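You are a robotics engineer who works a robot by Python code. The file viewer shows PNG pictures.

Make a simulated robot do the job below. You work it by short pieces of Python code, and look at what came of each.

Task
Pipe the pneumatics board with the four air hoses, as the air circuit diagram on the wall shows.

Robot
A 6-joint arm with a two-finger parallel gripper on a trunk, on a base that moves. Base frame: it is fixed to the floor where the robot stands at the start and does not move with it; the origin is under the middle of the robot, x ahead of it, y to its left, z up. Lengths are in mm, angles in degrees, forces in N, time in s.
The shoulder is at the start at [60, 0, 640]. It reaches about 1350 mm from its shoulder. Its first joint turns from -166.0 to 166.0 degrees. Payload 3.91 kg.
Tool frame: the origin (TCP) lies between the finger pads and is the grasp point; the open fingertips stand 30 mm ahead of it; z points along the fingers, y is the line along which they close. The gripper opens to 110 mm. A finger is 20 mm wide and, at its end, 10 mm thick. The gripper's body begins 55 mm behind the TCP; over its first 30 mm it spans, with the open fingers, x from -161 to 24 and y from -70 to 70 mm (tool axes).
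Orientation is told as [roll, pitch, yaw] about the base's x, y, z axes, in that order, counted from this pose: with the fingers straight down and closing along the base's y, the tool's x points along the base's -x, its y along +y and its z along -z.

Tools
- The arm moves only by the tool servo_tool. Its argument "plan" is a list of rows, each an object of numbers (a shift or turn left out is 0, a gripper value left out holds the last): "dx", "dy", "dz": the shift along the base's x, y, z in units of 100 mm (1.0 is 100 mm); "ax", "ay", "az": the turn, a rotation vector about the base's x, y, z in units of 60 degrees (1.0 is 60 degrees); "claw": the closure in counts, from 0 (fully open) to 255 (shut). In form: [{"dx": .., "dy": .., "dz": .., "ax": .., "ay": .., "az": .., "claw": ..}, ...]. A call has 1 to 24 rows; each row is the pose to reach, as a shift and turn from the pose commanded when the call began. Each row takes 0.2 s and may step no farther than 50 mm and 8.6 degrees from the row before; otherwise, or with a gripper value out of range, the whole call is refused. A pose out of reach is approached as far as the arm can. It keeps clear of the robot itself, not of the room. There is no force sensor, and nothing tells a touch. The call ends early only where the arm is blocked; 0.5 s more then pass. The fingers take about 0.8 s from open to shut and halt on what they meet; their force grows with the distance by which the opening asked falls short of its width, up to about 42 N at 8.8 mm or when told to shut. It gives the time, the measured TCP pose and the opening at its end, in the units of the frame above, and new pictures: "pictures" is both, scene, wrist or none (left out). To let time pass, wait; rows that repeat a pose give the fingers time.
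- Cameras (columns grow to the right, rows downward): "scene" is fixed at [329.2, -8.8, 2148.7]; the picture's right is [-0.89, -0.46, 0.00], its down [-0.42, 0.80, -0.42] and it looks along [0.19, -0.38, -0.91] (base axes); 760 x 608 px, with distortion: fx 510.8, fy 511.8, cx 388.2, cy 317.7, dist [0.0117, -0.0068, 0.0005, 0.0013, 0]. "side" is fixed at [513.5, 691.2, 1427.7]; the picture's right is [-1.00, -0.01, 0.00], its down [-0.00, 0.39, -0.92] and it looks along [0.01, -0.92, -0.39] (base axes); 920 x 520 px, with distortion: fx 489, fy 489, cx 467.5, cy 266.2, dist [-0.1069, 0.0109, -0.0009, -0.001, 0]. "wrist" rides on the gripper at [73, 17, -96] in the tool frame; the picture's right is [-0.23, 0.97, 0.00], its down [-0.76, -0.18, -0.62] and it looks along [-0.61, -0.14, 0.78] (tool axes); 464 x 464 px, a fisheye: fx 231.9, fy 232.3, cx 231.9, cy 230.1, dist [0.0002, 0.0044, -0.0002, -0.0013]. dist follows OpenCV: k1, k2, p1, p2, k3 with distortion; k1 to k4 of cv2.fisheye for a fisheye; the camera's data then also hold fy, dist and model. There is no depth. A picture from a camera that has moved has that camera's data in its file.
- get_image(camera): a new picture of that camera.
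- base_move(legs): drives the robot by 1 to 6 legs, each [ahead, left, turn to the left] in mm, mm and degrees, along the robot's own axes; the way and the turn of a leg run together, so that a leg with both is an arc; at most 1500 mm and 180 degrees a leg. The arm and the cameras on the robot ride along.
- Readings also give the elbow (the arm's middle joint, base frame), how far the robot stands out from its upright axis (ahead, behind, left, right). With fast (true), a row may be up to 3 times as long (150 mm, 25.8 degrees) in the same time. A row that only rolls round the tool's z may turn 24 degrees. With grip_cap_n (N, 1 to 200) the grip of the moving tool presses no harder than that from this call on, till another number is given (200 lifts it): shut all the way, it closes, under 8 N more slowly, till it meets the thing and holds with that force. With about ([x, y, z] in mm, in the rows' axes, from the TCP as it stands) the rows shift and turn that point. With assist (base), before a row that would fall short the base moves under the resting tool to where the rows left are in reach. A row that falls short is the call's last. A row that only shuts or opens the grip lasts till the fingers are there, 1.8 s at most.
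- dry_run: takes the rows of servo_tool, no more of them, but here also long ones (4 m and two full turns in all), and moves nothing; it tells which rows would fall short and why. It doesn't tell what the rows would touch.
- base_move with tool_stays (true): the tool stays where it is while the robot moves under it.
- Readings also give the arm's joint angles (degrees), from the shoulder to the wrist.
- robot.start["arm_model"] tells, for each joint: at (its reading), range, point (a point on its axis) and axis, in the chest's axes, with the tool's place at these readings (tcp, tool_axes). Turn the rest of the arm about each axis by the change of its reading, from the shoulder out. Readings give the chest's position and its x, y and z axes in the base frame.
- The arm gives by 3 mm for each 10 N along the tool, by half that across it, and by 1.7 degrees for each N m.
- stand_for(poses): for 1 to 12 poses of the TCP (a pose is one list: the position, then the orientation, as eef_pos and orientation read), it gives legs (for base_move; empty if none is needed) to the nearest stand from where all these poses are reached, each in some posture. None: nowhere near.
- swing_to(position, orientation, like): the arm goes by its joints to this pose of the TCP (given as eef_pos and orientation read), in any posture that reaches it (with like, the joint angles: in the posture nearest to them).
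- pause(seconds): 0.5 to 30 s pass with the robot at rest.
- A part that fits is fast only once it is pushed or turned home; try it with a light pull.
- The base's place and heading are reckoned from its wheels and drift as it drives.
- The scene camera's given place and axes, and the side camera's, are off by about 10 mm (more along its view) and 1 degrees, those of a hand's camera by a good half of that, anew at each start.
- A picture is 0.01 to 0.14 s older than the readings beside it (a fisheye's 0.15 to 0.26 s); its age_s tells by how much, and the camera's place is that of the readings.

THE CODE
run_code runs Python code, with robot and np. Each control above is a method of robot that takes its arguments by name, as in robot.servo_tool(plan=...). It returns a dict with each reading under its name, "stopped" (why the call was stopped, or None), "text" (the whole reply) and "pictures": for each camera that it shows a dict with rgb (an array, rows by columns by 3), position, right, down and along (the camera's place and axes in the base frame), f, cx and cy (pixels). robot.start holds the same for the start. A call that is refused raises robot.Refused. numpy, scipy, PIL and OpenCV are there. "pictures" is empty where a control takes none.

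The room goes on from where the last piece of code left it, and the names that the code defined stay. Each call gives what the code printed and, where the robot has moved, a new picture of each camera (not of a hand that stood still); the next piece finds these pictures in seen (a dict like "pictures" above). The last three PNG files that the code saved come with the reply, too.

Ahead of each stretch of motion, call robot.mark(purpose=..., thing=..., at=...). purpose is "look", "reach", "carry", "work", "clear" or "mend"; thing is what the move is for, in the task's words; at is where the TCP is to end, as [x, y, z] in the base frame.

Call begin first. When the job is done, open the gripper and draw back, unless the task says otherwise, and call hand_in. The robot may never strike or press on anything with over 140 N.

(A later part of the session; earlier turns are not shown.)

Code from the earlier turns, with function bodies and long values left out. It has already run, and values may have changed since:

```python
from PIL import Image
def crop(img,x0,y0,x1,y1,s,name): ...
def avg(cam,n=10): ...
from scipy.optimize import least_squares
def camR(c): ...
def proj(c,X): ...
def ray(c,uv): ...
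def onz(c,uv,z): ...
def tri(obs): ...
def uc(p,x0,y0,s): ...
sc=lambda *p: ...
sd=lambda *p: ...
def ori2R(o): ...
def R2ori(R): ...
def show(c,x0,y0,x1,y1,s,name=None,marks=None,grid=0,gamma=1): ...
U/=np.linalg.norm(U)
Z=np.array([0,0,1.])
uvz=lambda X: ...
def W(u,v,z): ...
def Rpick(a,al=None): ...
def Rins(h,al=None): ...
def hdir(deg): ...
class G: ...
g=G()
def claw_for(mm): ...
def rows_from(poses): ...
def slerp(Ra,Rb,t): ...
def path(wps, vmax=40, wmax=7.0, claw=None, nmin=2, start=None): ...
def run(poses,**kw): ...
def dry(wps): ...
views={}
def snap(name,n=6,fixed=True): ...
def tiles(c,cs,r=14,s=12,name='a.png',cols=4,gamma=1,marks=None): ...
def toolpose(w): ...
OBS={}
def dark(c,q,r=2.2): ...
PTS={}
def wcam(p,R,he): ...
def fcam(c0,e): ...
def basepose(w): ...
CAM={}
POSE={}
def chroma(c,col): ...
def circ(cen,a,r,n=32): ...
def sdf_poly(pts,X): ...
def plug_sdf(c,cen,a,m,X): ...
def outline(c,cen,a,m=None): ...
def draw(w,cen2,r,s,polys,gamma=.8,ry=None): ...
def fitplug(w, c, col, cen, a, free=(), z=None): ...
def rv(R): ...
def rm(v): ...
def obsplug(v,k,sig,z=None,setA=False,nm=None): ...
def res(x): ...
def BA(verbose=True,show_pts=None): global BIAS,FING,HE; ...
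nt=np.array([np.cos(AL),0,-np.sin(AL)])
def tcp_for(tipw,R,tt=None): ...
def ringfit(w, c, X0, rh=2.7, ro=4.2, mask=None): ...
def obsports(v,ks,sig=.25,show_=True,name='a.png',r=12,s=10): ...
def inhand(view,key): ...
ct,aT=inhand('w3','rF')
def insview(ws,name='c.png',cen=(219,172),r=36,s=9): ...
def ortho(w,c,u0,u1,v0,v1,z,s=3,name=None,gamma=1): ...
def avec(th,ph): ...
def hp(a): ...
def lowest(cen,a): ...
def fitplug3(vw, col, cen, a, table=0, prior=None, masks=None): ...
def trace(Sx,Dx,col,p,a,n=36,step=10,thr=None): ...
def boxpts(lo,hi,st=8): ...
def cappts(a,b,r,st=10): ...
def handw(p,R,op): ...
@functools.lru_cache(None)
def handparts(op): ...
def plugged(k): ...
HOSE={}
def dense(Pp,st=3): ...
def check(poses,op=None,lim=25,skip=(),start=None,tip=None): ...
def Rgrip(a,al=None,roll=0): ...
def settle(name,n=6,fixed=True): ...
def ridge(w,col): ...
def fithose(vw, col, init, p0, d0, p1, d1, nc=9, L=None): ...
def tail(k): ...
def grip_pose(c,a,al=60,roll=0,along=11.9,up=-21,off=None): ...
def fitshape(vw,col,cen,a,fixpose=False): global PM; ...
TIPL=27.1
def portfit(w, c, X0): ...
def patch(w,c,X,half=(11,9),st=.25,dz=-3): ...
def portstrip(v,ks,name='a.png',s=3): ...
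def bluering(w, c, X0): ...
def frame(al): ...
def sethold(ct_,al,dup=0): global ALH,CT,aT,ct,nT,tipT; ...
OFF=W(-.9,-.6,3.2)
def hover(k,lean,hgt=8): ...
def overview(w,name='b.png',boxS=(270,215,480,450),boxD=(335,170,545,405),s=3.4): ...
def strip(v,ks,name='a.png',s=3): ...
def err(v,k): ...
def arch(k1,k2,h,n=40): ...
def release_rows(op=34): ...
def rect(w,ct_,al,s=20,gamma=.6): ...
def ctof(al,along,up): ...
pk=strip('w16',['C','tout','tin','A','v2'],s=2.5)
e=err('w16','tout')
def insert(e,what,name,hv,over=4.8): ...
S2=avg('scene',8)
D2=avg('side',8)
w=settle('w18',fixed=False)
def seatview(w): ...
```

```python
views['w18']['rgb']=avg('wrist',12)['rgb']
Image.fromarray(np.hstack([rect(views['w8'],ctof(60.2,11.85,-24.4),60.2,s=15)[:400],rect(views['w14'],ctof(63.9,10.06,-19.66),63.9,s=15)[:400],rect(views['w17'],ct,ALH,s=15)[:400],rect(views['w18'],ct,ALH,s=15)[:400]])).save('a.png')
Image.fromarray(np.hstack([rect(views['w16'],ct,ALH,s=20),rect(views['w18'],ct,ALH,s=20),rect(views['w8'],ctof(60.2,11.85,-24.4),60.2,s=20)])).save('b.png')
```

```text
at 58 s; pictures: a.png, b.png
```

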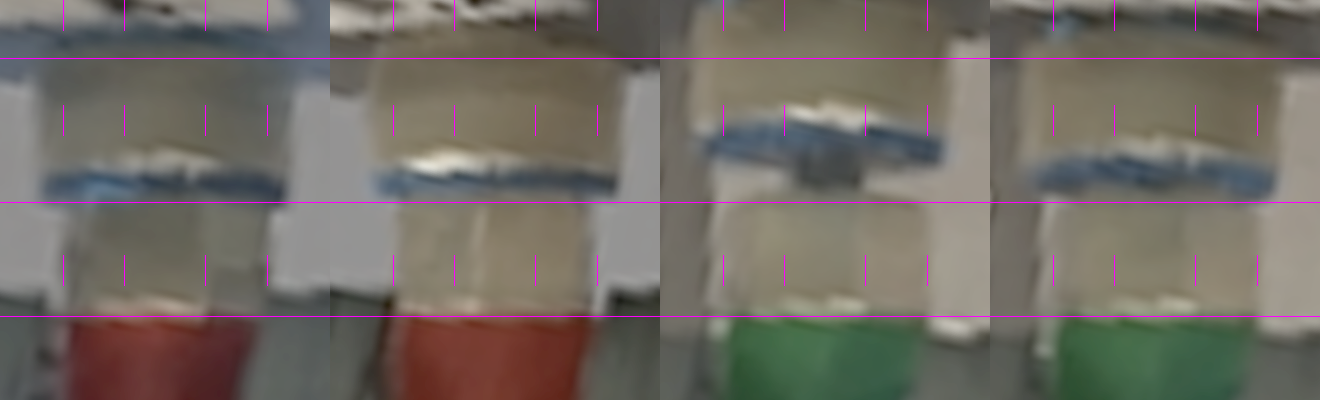

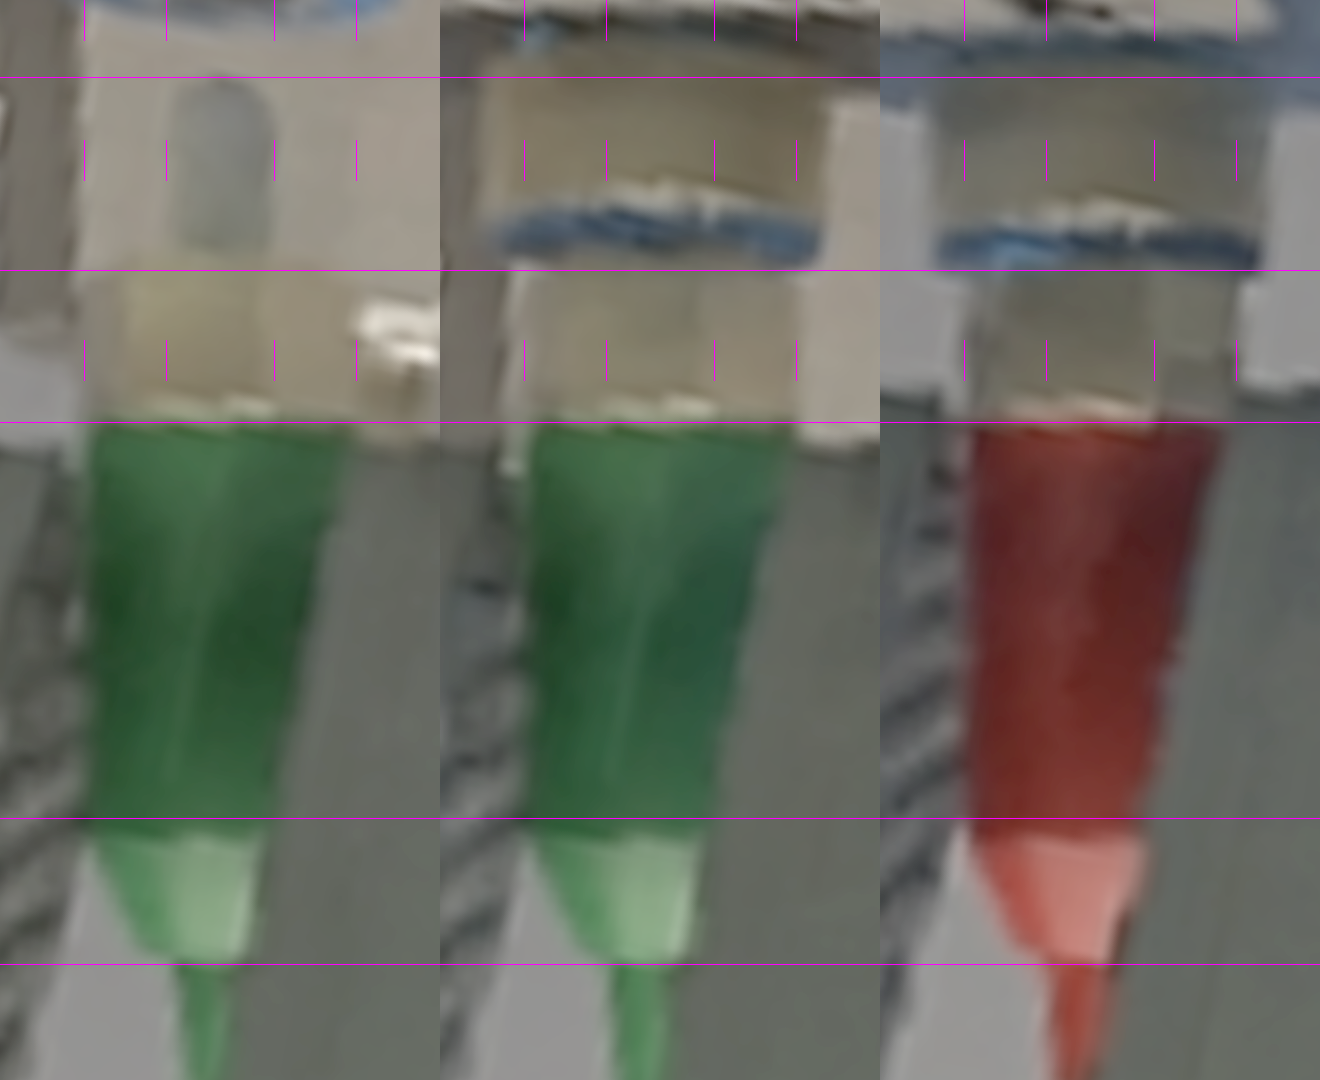

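```python
run([(g.p+5.5*Z,g.R,None),(g.p+9.3*Z,g.R,None)])
w=settle('w19',fixed=False);w['contact']=True
Image.fromarray(np.hstack([rect(views['w9'],ctof(60.2,11.85,-24.4),60.2,s=18)[:500],rect(views['w18'],ct,ALH,s=18)[:500],rect(views['w19'],ct,ALH,s=18)[:500]])).save('a.png')
S2=avg('scene',8);D2=avg('side',8)
tp,_=tri([(CAM['S'],uc((253,470),380,345,14)),(CAM['D'],uc((1002-630,470),440,270,14))]);tl,_=tri([(CAM['S'],uc((283,240),380,345,14)),(CAM['D'],uc((925-630,255),440,270,14))])
a=(tp-tl)/np.linalg.norm(tp-tl);print(uvz(tp),uvz(tl),hp(a),np.linalg.norm(tp-tl))
ZT=860.4
cN,aN=fitplug3([(S2,CAM['S'],1),(D2,CAM['D'],1)],'g',tp-a*TIPL,a,table=.5)
Image.fromarray(np.hstack([draw(w,proj(CAM[k],cN)[0],r,s,outline(CAM[k],cN,aN)) for w,k,r,s in((S2,'S',15,16),(D2,'D',15,16))])).save('b.png')
```

```text
t 58.4 uvz [498.85 756.72 944.  ] meas-cmd [-0.73 -0.91 -0.57] [ 0.18  0.57 -0.04] open 12.2 j [62.2, 15.4, 0.0, 95.0, 66.7, 41.2, -87.0]  
w19 cam in tool [ 73.6   16.79 -95.81] cam in cmd tool [ 73.29  17.74 -97.22] rot [ 0.09  0.05 -0.03]
  eef [498.85 756.72 944.1 ] eef-cmd [-0.73 -0.91 -0.47] cam-cmd [-0.81 -1.04 -0.92] open 12.2
[231.11 620.05 860.81] [260.32 642.84 886.99] (-142.0, 35.2) 45.35843681936948
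plug [250.15 636.08 877.87] heading,pitch (-140.7, 36.8) lowest 860.6 rms 0.135
at 59 s; pictures: scene, wrist, side, a.png, b.png
```

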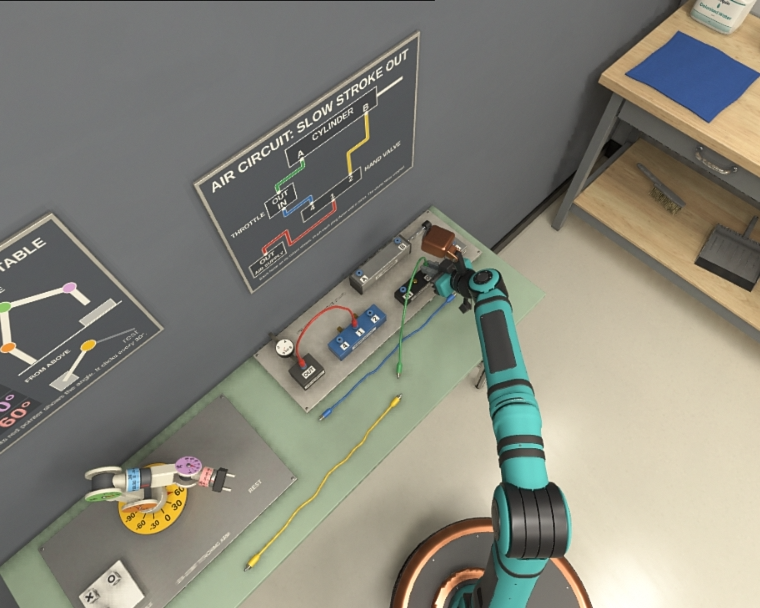

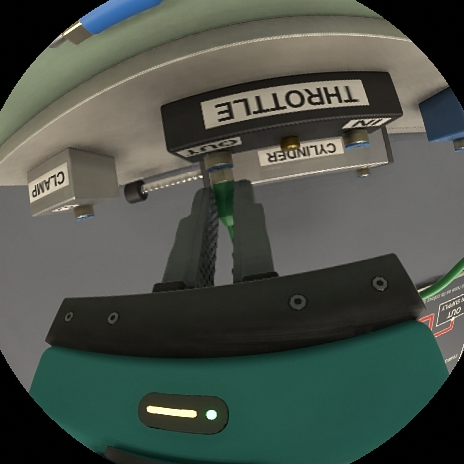

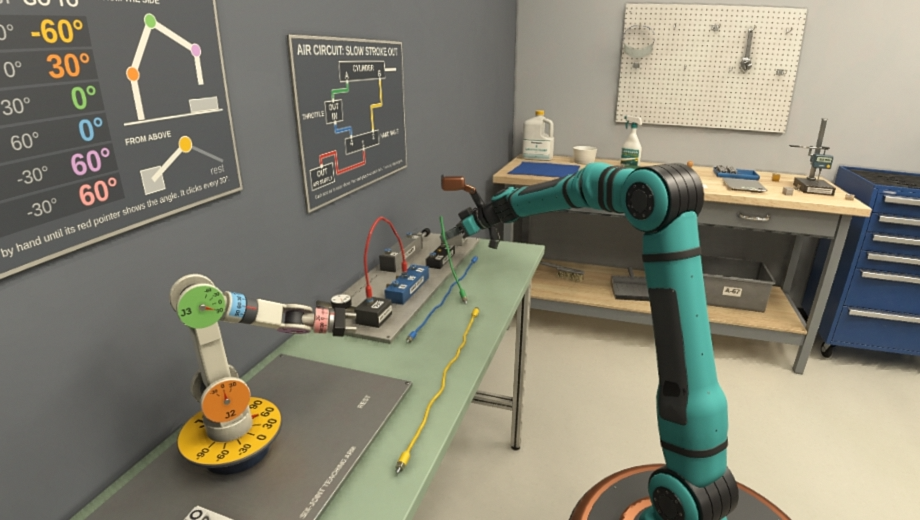

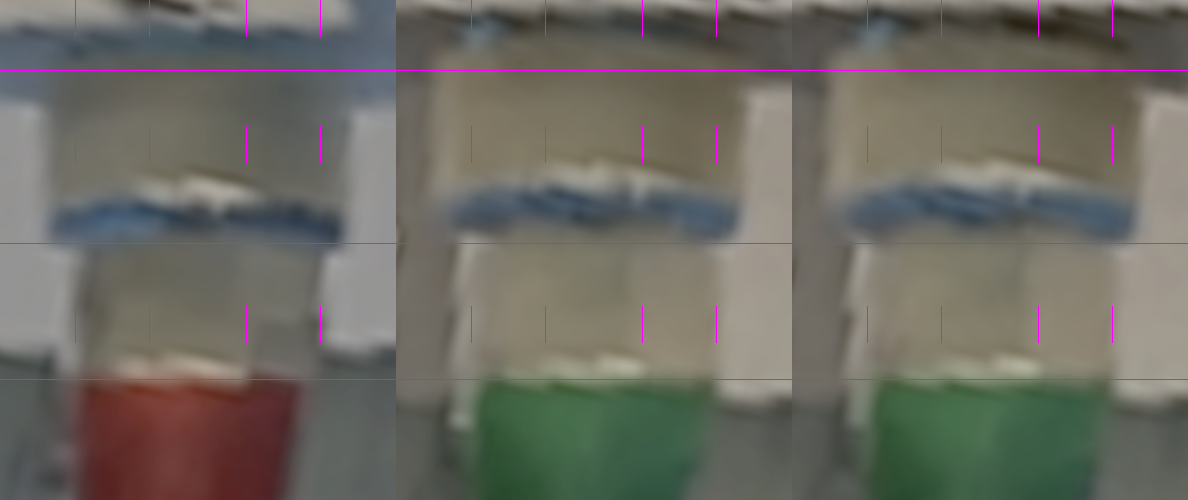

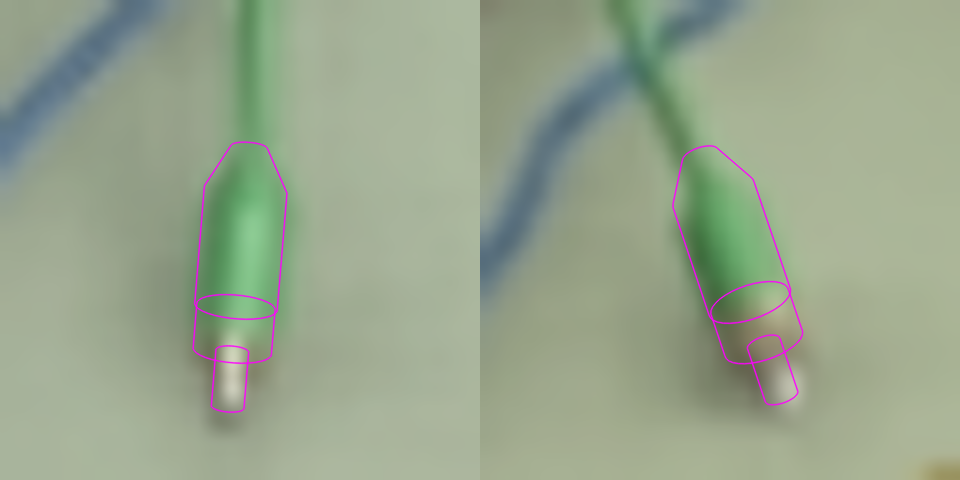

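```python
plugged('tout');cN=cN+aN*2
def guesshose(c,a,k,top=55):
    t=tail(k);b=c-a*17;d=t-b;d[2]=0;L=np.linalg.norm(d);d/=L
    return np.array([b,b-a*50,b-a*100,b+d*(L-110)+Z*(t[2]-b[2]+top-8),b+d*(L-60)+Z*(t[2]-b[2]+top),t-d*20+Z*(top-12),t+Z*20,t])
HOSE['green']=fithose([(S2,CAM['S']),(D2,CAM['D'])],'g',guesshose(cN,aN,'tout'),cN-aN*17,-aN,tail('tout'),Z,L=350)
X=HOSE['green'][::3]
Image.fromarray(np.hstack([show(S2,370,240,470,400,4,marks=proj(CAM['S'],X)),show(D2,400,180,500,340,4,marks=proj(CAM['D'],X))])).save('c.png')
pg,Rg=grip_pose(cN,aN,63,0,up=-22,off=W(-1,-.8,2.3))
rel=release_rows();rel=[(g.p-1.6*Z,g.R,claw_for(34)),(g.p-1.6*Z,g.R,None)]
p1=rel[0][0]-g.R[:,2]*50
mid=(W(350,610,985),slerp(g.R,Rg,.62))
ps=path([(p1,g.R),mid],start=rel[0][:2]);check(rel+ps,op=34)
robot.mark(purpose='clear',thing='green air hose plug in throttle OUT',at=p1.tolist())
run(rel+ps[:2])
robot.mark(purpose='reach',thing='green air hose, free plug',at=pg.tolist())
run(ps[2:])
w=settle('w20')
show(w,0,0,464,330,3,'a.png',marks=proj(CAM['w20'],[PTS[k] for k in ['sup','v4','v1','v2','tin','tout','A','B','C','scr2','bF','yF','scr1']]+[cN]));overview(w)
```

```text
g length 347.0 top [ 430.59  758.45 1006.89]
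rows 11 near: [((9.8, 0), ('finger', 'plug_tout')), ((14.1, 0), ('finger', 'green')), ((14.8, 0), ('finger', 'p_tout')), ((20.8, 0), ('finger', 'throttle'))]
t 60.6 uvz [497.87 703.16 974.3 ] meas-cmd [-1.06 -1.91  4.21] [ 0.2  -0.14  0.01] open 34.1 j [65.1, 11.2, 0.0, 97.6, 65.6, 44.2, -85.9]  
t 62.5 uvz [349.92 608.3  986.1 ] meas-cmd [-0.08 -1.7   1.1 ] [-0.15 -0.07 -0.27] open 34.1 j [53.3, -2.9, 0.0, 104.7, 8.8, 49.8, -6.7]  
w20 cam in tool [ 72.66  16.72 -96.57] cam in cmd tool [ 73.5   16.33 -98.21] rot [-0.12  0.08 -0.09]
  eef [349.79 608.37 986.1 ] eef-cmd [-0.21 -1.63  1.1 ] cam-cmd [ 0.26 -1.81  1.95] open 34.1
at 63 s; pictures: scene, wrist, side, c.png, a.png, b.png
```

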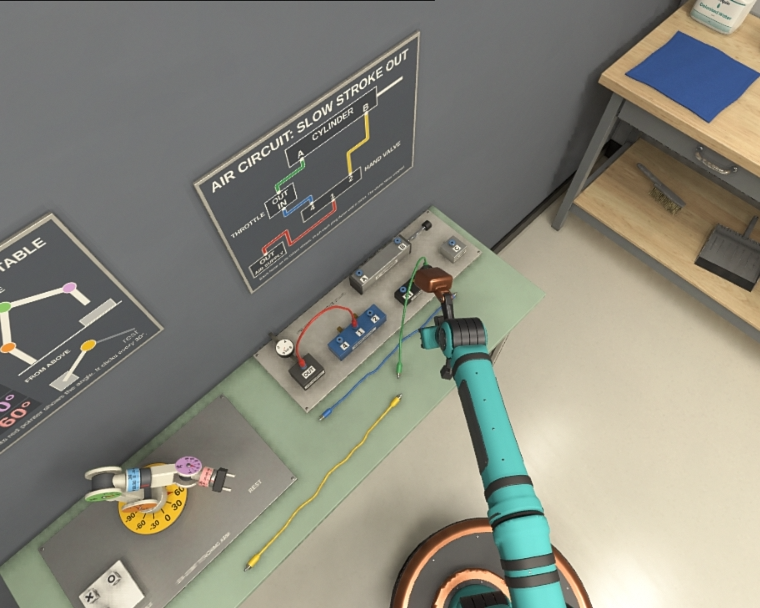

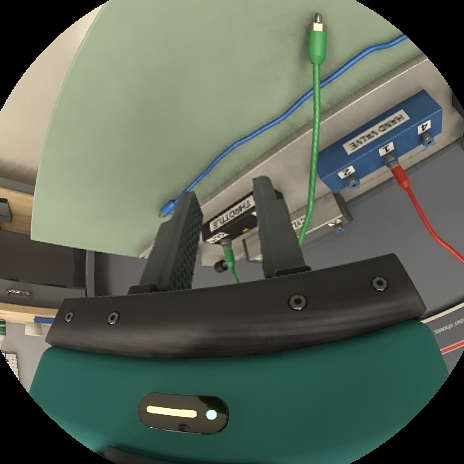

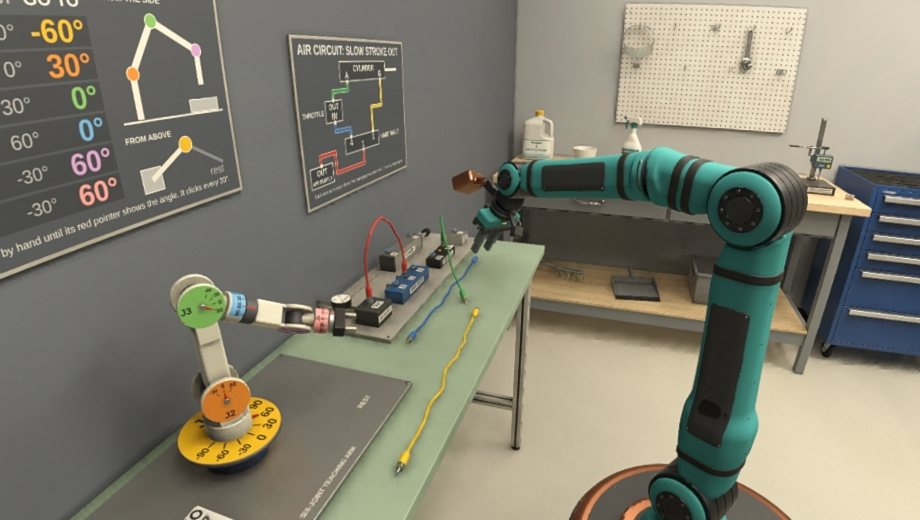

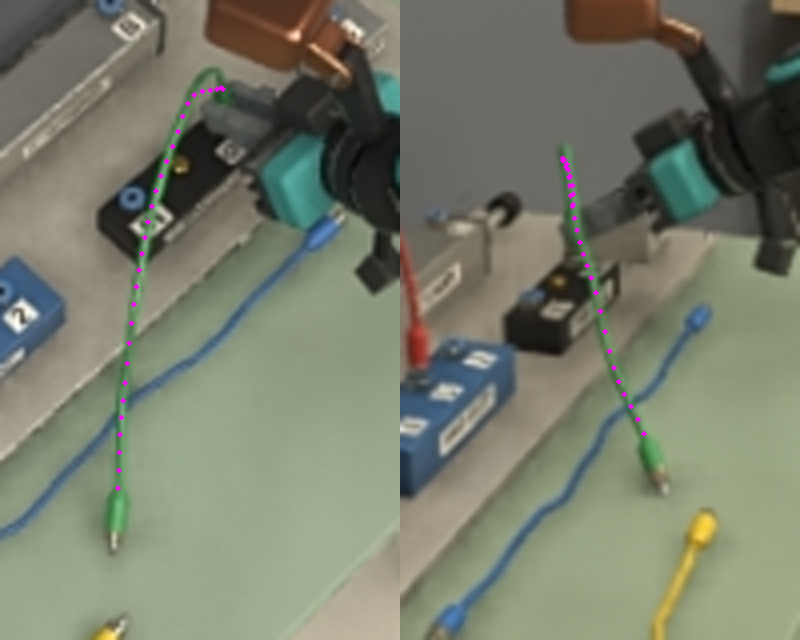

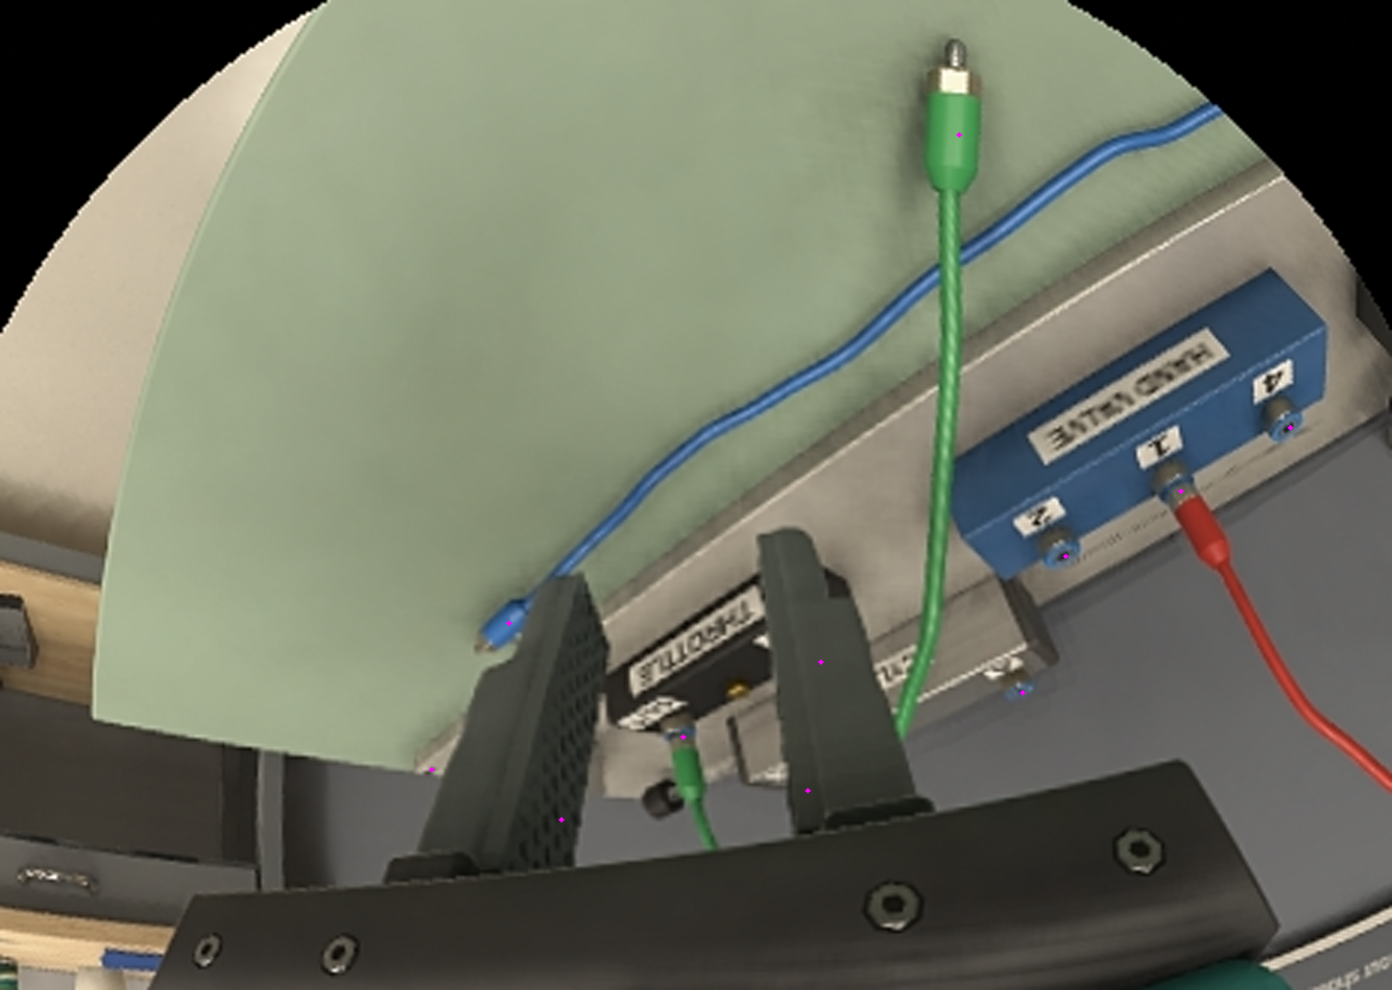

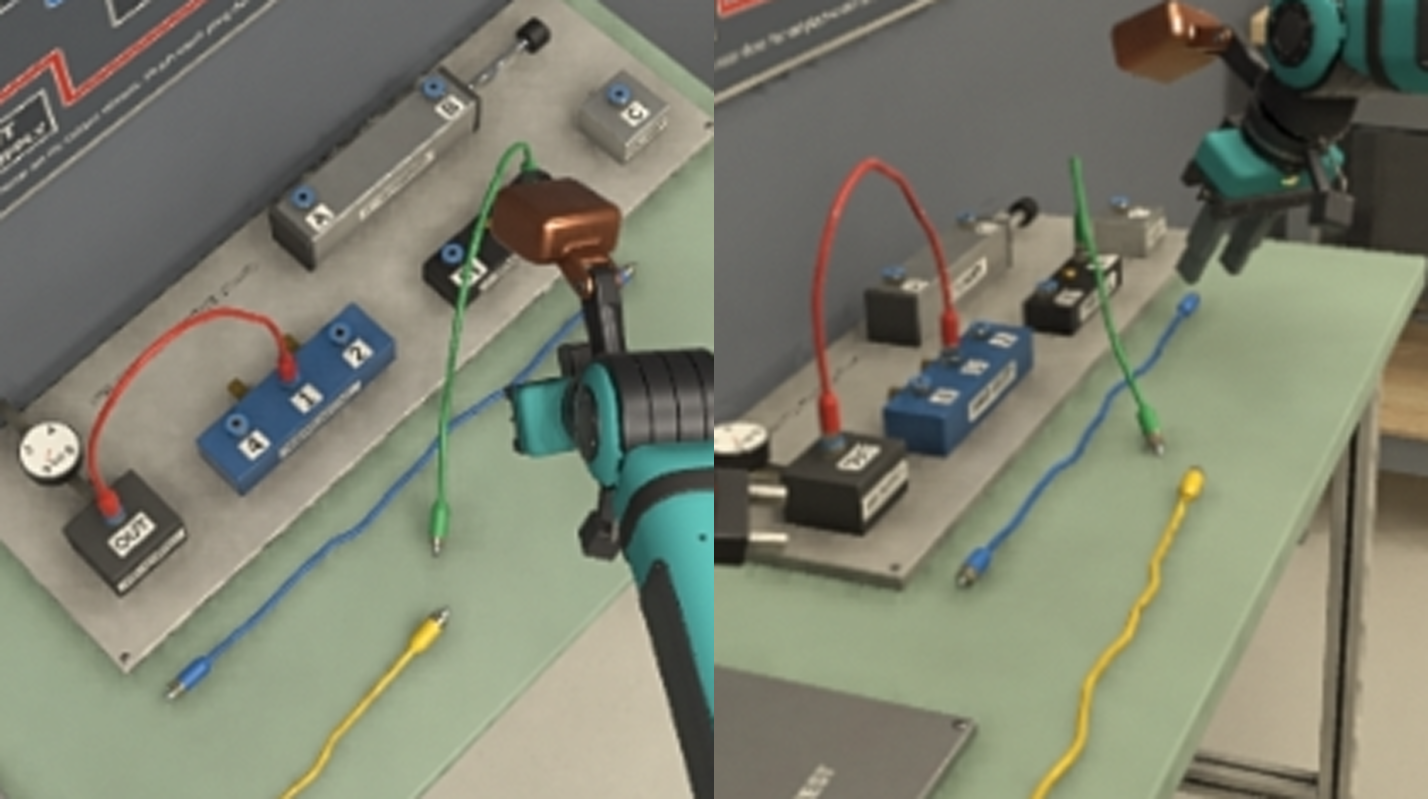

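```python
w20=views['w20'];obsports('w20',['v2','v4','A'],sig=.35,name='c.png')
def pnp(v,sp=.7,sr=.1):
    w=views[v];L=[(PTS[n],q[0],q[1]) for (vv,n),q in OBS.items() if vv==v];X=np.array([l[0] for l in L]);uv=np.array([l[1] for l in L]);sg=np.array([l[2] for l in L])
    def res(x): return np.r_[((proj(wcam(w['pt']+x[:3],rm(x[3:])@w['Rt'],HE),X)-uv)/sg[:,None]).ravel(),x[:3]/sp,x[3:]/sr]
    s=least_squares(res,np.zeros(6));POSE[v]=(w['pt']+s.x[:3],rm(s.x[3:])@w['Rt']);CAM[v]=wcam(*POSE[v],HE);print('pnp',uvz(s.x[:3]),s.x[3:],s.fun[:-6]*np.repeat(sg,2))
pnp('w20')
S2=avg('scene',8);D2=avg('side',8)
c1,a1=fitplug3([(S2,CAM['S'],1),(D2,CAM['D'],1),(w20,CAM['w20'],1)],'g',cN,aN)
cN,aN=fitplug3([(S2,CAM['S'],1),(D2,CAM['D'],1),(w20,CAM['w20'],1)],'g',c1,a1,table=1)
Image.fromarray(np.hstack([draw(w,proj(CAM[k],cN)[0],r,s,outline(CAM[k],cN,aN)) for w,k,r,s in((S2,'S',15,16),(D2,'D',15,16),(w20,'w20',40,6))])).save('b.png')
HOSE['green']=fithose([(S2,CAM['S']),(D2,CAM['D']),(w20,CAM['w20'])],'g',HOSE['green'],cN-aN*17,-aN,tail('tout'),Z)
H_=dense(HOSE['green'],10);print([hp((H_[i]-H_[i+3])/np.linalg.norm(H_[i]-H_[i+3])) for i in range(0,15,3)])
for al in (60,62,64):
    pg,Rg=grip_pose(cN,aN,al,0,up=-22,off=W(-.5,-.3,2.5));print(al);check([(pg,Rg)],op=34,start=(pg+Rg@nt*20,Rg))
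    R_=Rins(hdir(0),np.radians(al));p_=PTS['A']-R_@ctof(al,11.9+17.5,-22)-OFF-5*Z;check([(p_,R_)],op=34,start=(p_+20*Z,R_),skip=['green'])
```

```text
w20 v2 d [ 0.76 -1.07] px [-0.74 -0.01]
w20 v4 d [ 1.23 -0.79] px [-0.77  0.12]
w20 A d [-0.03 -3.05] px [-0.51 -0.34]
pnp [-0.55 -0.09  0.37] [-0.01 -0.04  0.04] [ 0.11 -0.04  0.09 -0.13 -0.    0.23]
plug [249.66 634.81 875.74] heading,pitch (-140.2, 28.6) lowest 861.3 rms 0.142
plug [249.66 635.02 875.49] heading,pitch (-141.3, 30.2) lowest 860.5 rms 0.143
g length 335.0 top [452.45 762.09 974.2 ]
[(-136.6, 31.8), (-139.1, 34.0), (-142.8, 42.8), (-143.8, 39.5), (-144.1, 29.7)]
60
rows 1 near: [((-1.7, 0), ('orange', 'green')), ((10.5, 0), ('finger', 'table')), ((15.3, 0), ('finger', 'green')), ((19.3, 0), ('finger', 'blue'))]
rows 1 near: [((8.9, 0), ('finger', 'p_A')), ((10.0, 0), ('finger', 'cyl')), ((18.7, 0), ('cam', 'valve'))]
62
rows 1 near: [((1.0, 0), ('orange', 'green')), ((10.1, 0), ('finger', 'table')), ((15.1, 0), ('finger', 'green')), ((18.8, 0), ('finger', 'blue'))]
rows 1 near: [((9.0, 0), ('finger', 'p_A')), ((10.7, 0), ('finger', 'cyl')), ((14.3, 0), ('cam', 'valve'))]
64
rows 1 near: [((5.6, 0), ('orange', 'green')), ((9.8, 0), ('finger', 'table')), ((14.9, 0), ('finger', 'green')), ((18.3, 0), ('finger', 'blue'))]
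rows 1 near: [((9.2, 0), ('finger', 'p_A')), ((9.9, 0), ('cam', 'valve')), ((11.5, 0), ('finger', 'cyl'))]
at 63 s; pictures: c.png, b.png
```

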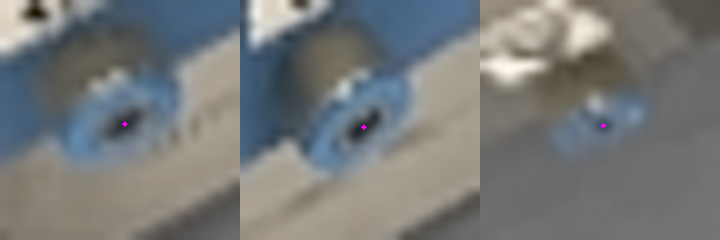

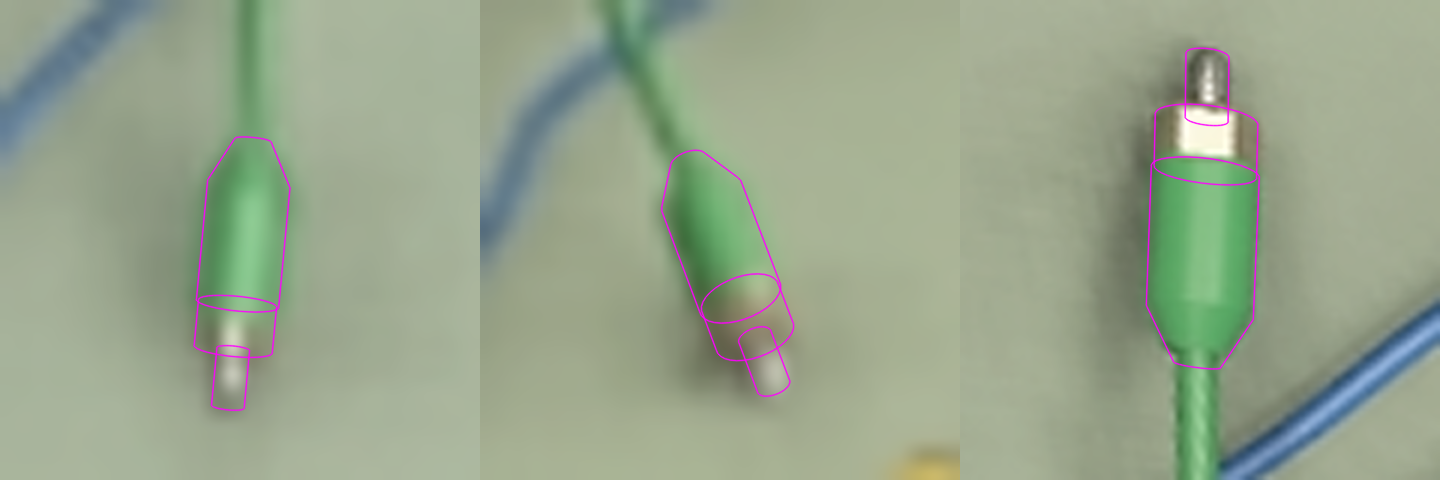

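```python
aN=avec(np.arctan2(aN[1],aN[0]),np.radians(32));cN=cN+.3*Z
pg,Rg=grip_pose(cN,aN,63,0,along=11.5,up=-22,off=W(-.7,-.8,2.3))
nN=Z-aN*aN[2];nN/=np.linalg.norm(nN)
ps=path([(pg+nN*35+Z*14+W(6,-2,0),Rg),(pg,Rg)],vmax=30);check(ps,op=34)
run(ps)
w=settle('w21');w21=w
show(w,0,0,464,330,3,'a.png',marks=proj(CAM['w21'],[PTS[k] for k in ['sup','v4','v1','v2','tin','tout','A','B','C','scr2','bF','yF','scr1','bN']]+[cN]))
def solo(w,c,col,cen,a,wa=0):
    return fitplug3([(w,c,1)],col,cen,a,prior=lambda c_,a_:np.r_[(c_-cen)@(cen-c['position'])/np.linalg.norm(cen-c['position'])*3,(a_-a)@(cen-c['position'])/np.linalg.norm(cen-c['position'])*100])
def combine(vw,col,cen,a,wts):
    for it in range(2):
        A=np.zeros((3,3));b=np.zeros(3);N=[]
        for (w,c),wt in zip(vw,wts):
            c_,a_=solo(w,c,col,cen,a);d=c_-c['position'];L=np.linalg.norm(d);d/=L;M=(np.eye(3)-np.outer(d,d))*wt[0]**2;A+=M;b+=M@c_
            n=np.cross(d,a_);N.append(n*wt[1])
        cen=np.linalg.solve(A,b);a2=np.linalg.svd(np.array(N))[2][-1];a=a2*np.sign(a2@a)
        print('  => ',uvz(cen),hp(a),'lowest',round(lowest(cen,a),1),'angle res',[round(np.degrees(n@a/np.linalg.norm(n)),1) for n in N])
    return cen,a
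c_,a_=combine([(S2,CAM['S']),(D2,CAM['D']),(w20,CAM['w20']),(w21,CAM['w21'])],'g',cN,aN,[(.7,.3),(.5,.3),(1.5,1),(1.2,1)])
pT,RT=POSE['w21'];cT=RT.T@(c_-pT);a_T=RT.T@a_;al=np.degrees(np.arctan2(a_T[0],a_T[2]));print(cT,a_T,al,cT@frame(al)[0],cT@frame(al)[1])
Image.fromarray(np.hstack([draw(w,proj(CAM[k],c_)[0],r,s,outline(CAM[k],c_,a_),ry=ry) for w,k,r,s,ry in((w20,'w20',24,10,48),(w21,'w21',24,10,48))])).save('b.png')
```

```text
rows 8 near: [((8.1, 7), ('orange', 'green')), ((10.0, 7), ('finger', 'table')), ((14.8, 7), ('finger', 'green')), ((18.4, 7), ('finger', 'blue'))]
t 65.2 uvz [246.61 635.14 901.2 ] meas-cmd [-2.26  0.51  2.95] [-0.13  0.06  0.  ] open 34.1 j [41.4, 3.4, 0.0, 104.2, -2.5, 67.8, 28.1]  
w21 cam in tool [ 72.02  15.85 -94.81] cam in cmd tool [ 73.13  17.17 -97.2 ] rot [ 0.04 -0.    0.06]
  eef [247.23 634.82 900.7 ] eef-cmd [-1.64  0.19  2.45] cam-cmd [-0.22  0.26  1.37] open 34.1
plug [249.63 635.03 875.79] heading,pitch (-141.0, 32.0) lowest 860.2 rms 0.08
plug [250.64 637.4  879.27] heading,pitch (-140.3, 31.7) lowest 863.8 rms 0.138
plug [249.7  634.88 875.69] heading,pitch (-142.2, 31.5) lowest 860.2 rms 0.137
plug [250.91 641.4  878.22] heading,pitch (-136.3, 31.3) lowest 862.9 rms 0.158
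  =>  [250.08 637.3  876.55] (-138.1, 25.8) lowest 863.1 angle res [np.float64(-2.5), np.float64(-4.1), np.float64(-0.0), np.float64(0.5)]
plug [249.38 634.84 875.73] heading,pitch (-140.9, 25.7) lowest 862.3 rms 0.079
plug [251.27 637.68 879.13] heading,pitch (-142.4, 27.4) lowest 865.2 rms 0.134
plug [249.42 635.02 875.12] heading,pitch (-138.2, 25.7) lowest 861.7 rms 0.138
plug [251.2  641.67 878.41] heading,pitch (-137.5, 25.7) lowest 865.0 rms 0.16
  =>  [249.97 637.13 876.86] (-138.1, 25.6) lowest 863.5 angle res [np.float64(-2.5), np.float64(-4.2), np.float64(-0.0), np.float64(0.5)]
[-1.31  0.23 23.88] [ 0.94 -0.05  0.35] 69.40111017012661 7.1809441130134894 -22.815260278740077
at 66 s; pictures: scene, wrist, side, a.png, b.png
```

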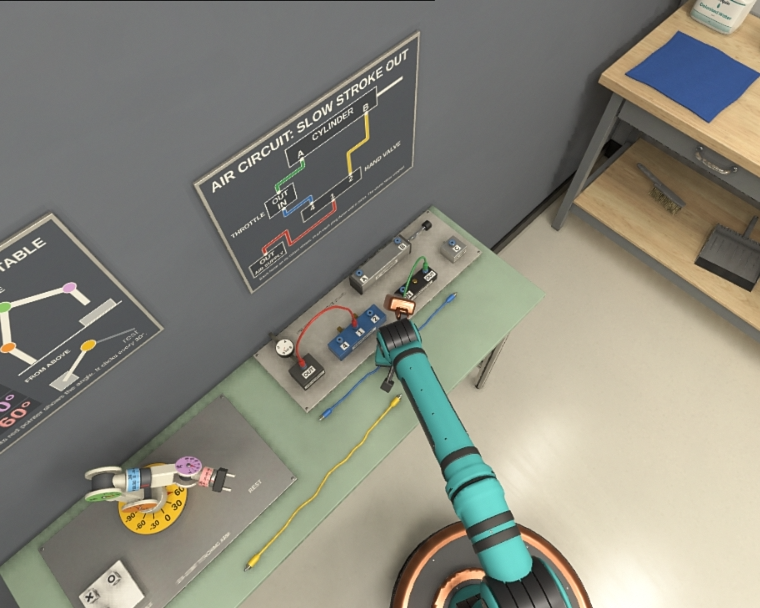

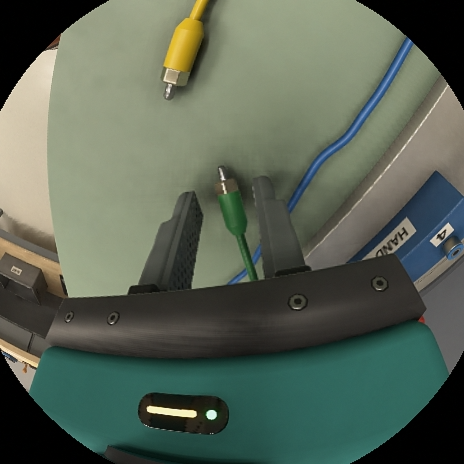

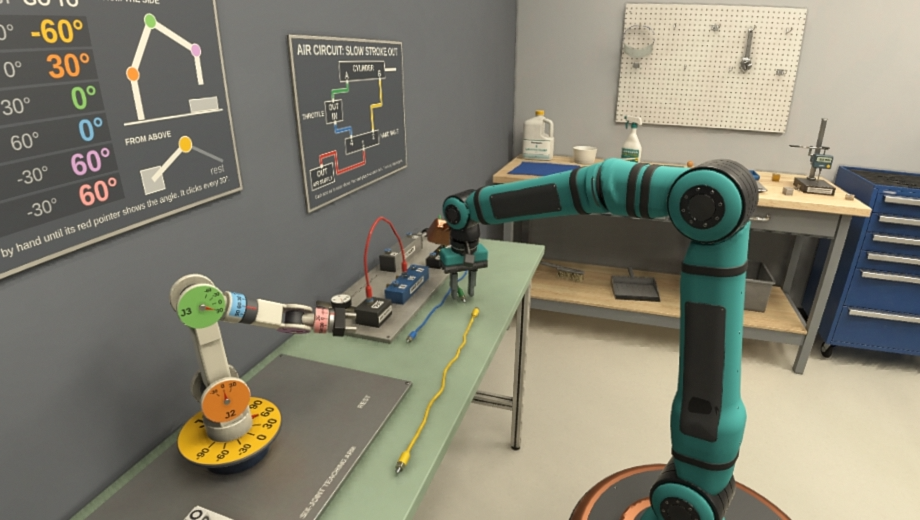

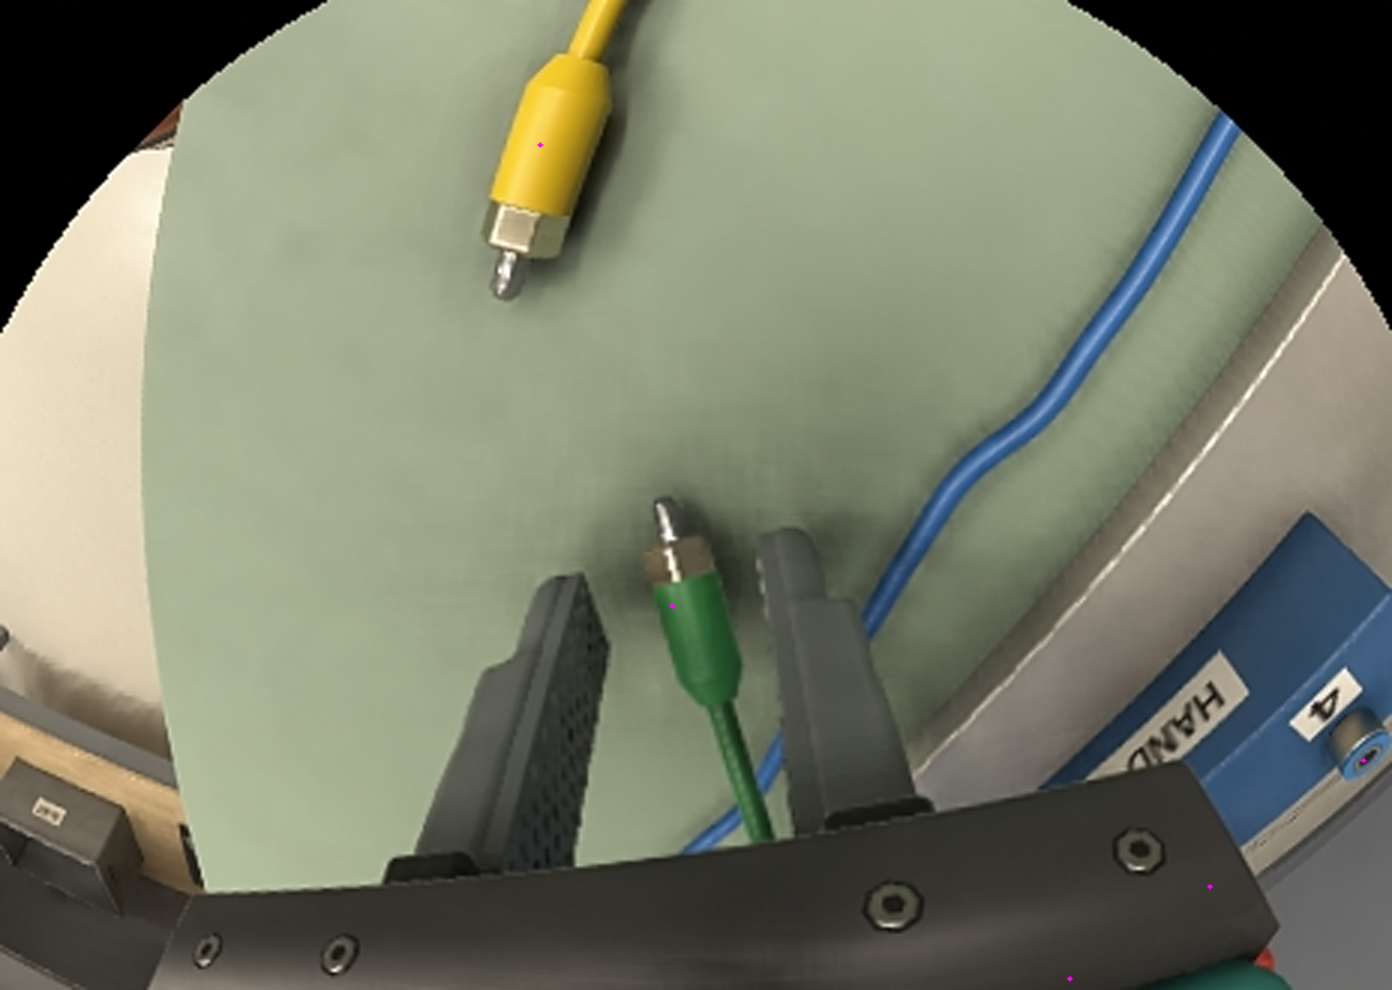

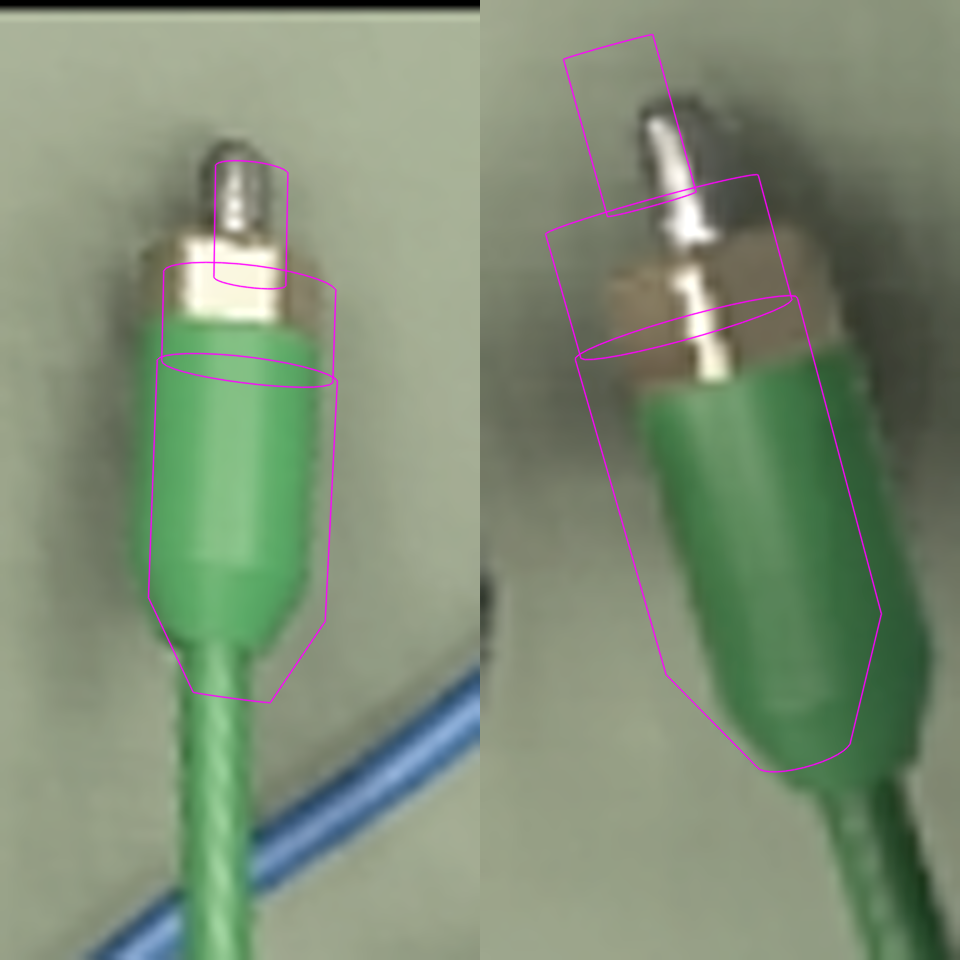

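```python
D3=avg('side',10);S3=avg('scene',6);w21['rgb']=avg('wrist',12)['rgb']
obsports('w21',['v4'],sig=.35,show_=False);obsplug('w21','yF',.35,z=867.4);pnp('w21')
c_=W(251,641.4,877);a_=avec(np.arctan2(U[1],U[0])+np.radians(-136.5),np.radians(31))
c1,a1=fitplug3([(D3,CAM['D'],1),(w21,CAM['w21'],1)],'g',c_,a_)
c2,a2=fitplug3([(D3,CAM['D'],1),(w21,CAM['w21'],1)],'g',c1,a1,table=1)
for c_,a_ in((c1,a1),(c2,a2)):
    pT,RT=POSE['w21'];cT=RT.T@(c_-pT);a_T=RT.T@a_;al=np.degrees(np.arctan2(a_T[0],a_T[2]));print(cT,a_T,al,cT@frame(al)[0],cT@frame(al)[1])
Image.fromarray(np.hstack([draw(w,proj(CAM[k],c2)[0],r,s,outline(CAM[k],c2,a2),ry=ry) for w,k,r,s,ry in((D2,'D',15,16,30),(D3,'D',15,16,30),(w21,'w21',24,10,48))])).save('b.png')
Image.fromarray(np.hstack([show(S2,370,240,450,400,4),show(S3,370,240,450,400,4),show(D2,410,190,500,320,5)[:640],show(D3,410,190,500,320,5)[:640]])).save('a.png')
```

```text
w21 v4 d [-1.32  0.77] px [ 1.45 -0.89]
w21 yF [179.96 581.53 867.4 ] head 4.0 e 0.158 
pnp [ 0.17 -1.65  0.28] [ 0.06 -0.01 -0.2 ] [-0.53  0.39 -0.05 -0.45]
plug [254.26 641.33 874.19] heading,pitch (-137.0, 28.5) lowest 859.9 rms 0.157
plug [254.35 641.4  874.19] heading,pitch (-137.3, 27.1) lowest 860.4 rms 0.157
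[-7.91  2.23 27.42] [ 0.92 -0.07  0.4 ] 66.49977037421101 3.681704116531937 -28.300931429120737
[-8.03  2.23 27.43] [ 0.92 -0.06  0.38] 67.88964308136161 2.887004256122129 -28.433720963449414
at 66 s; pictures: b.png, a.png
```

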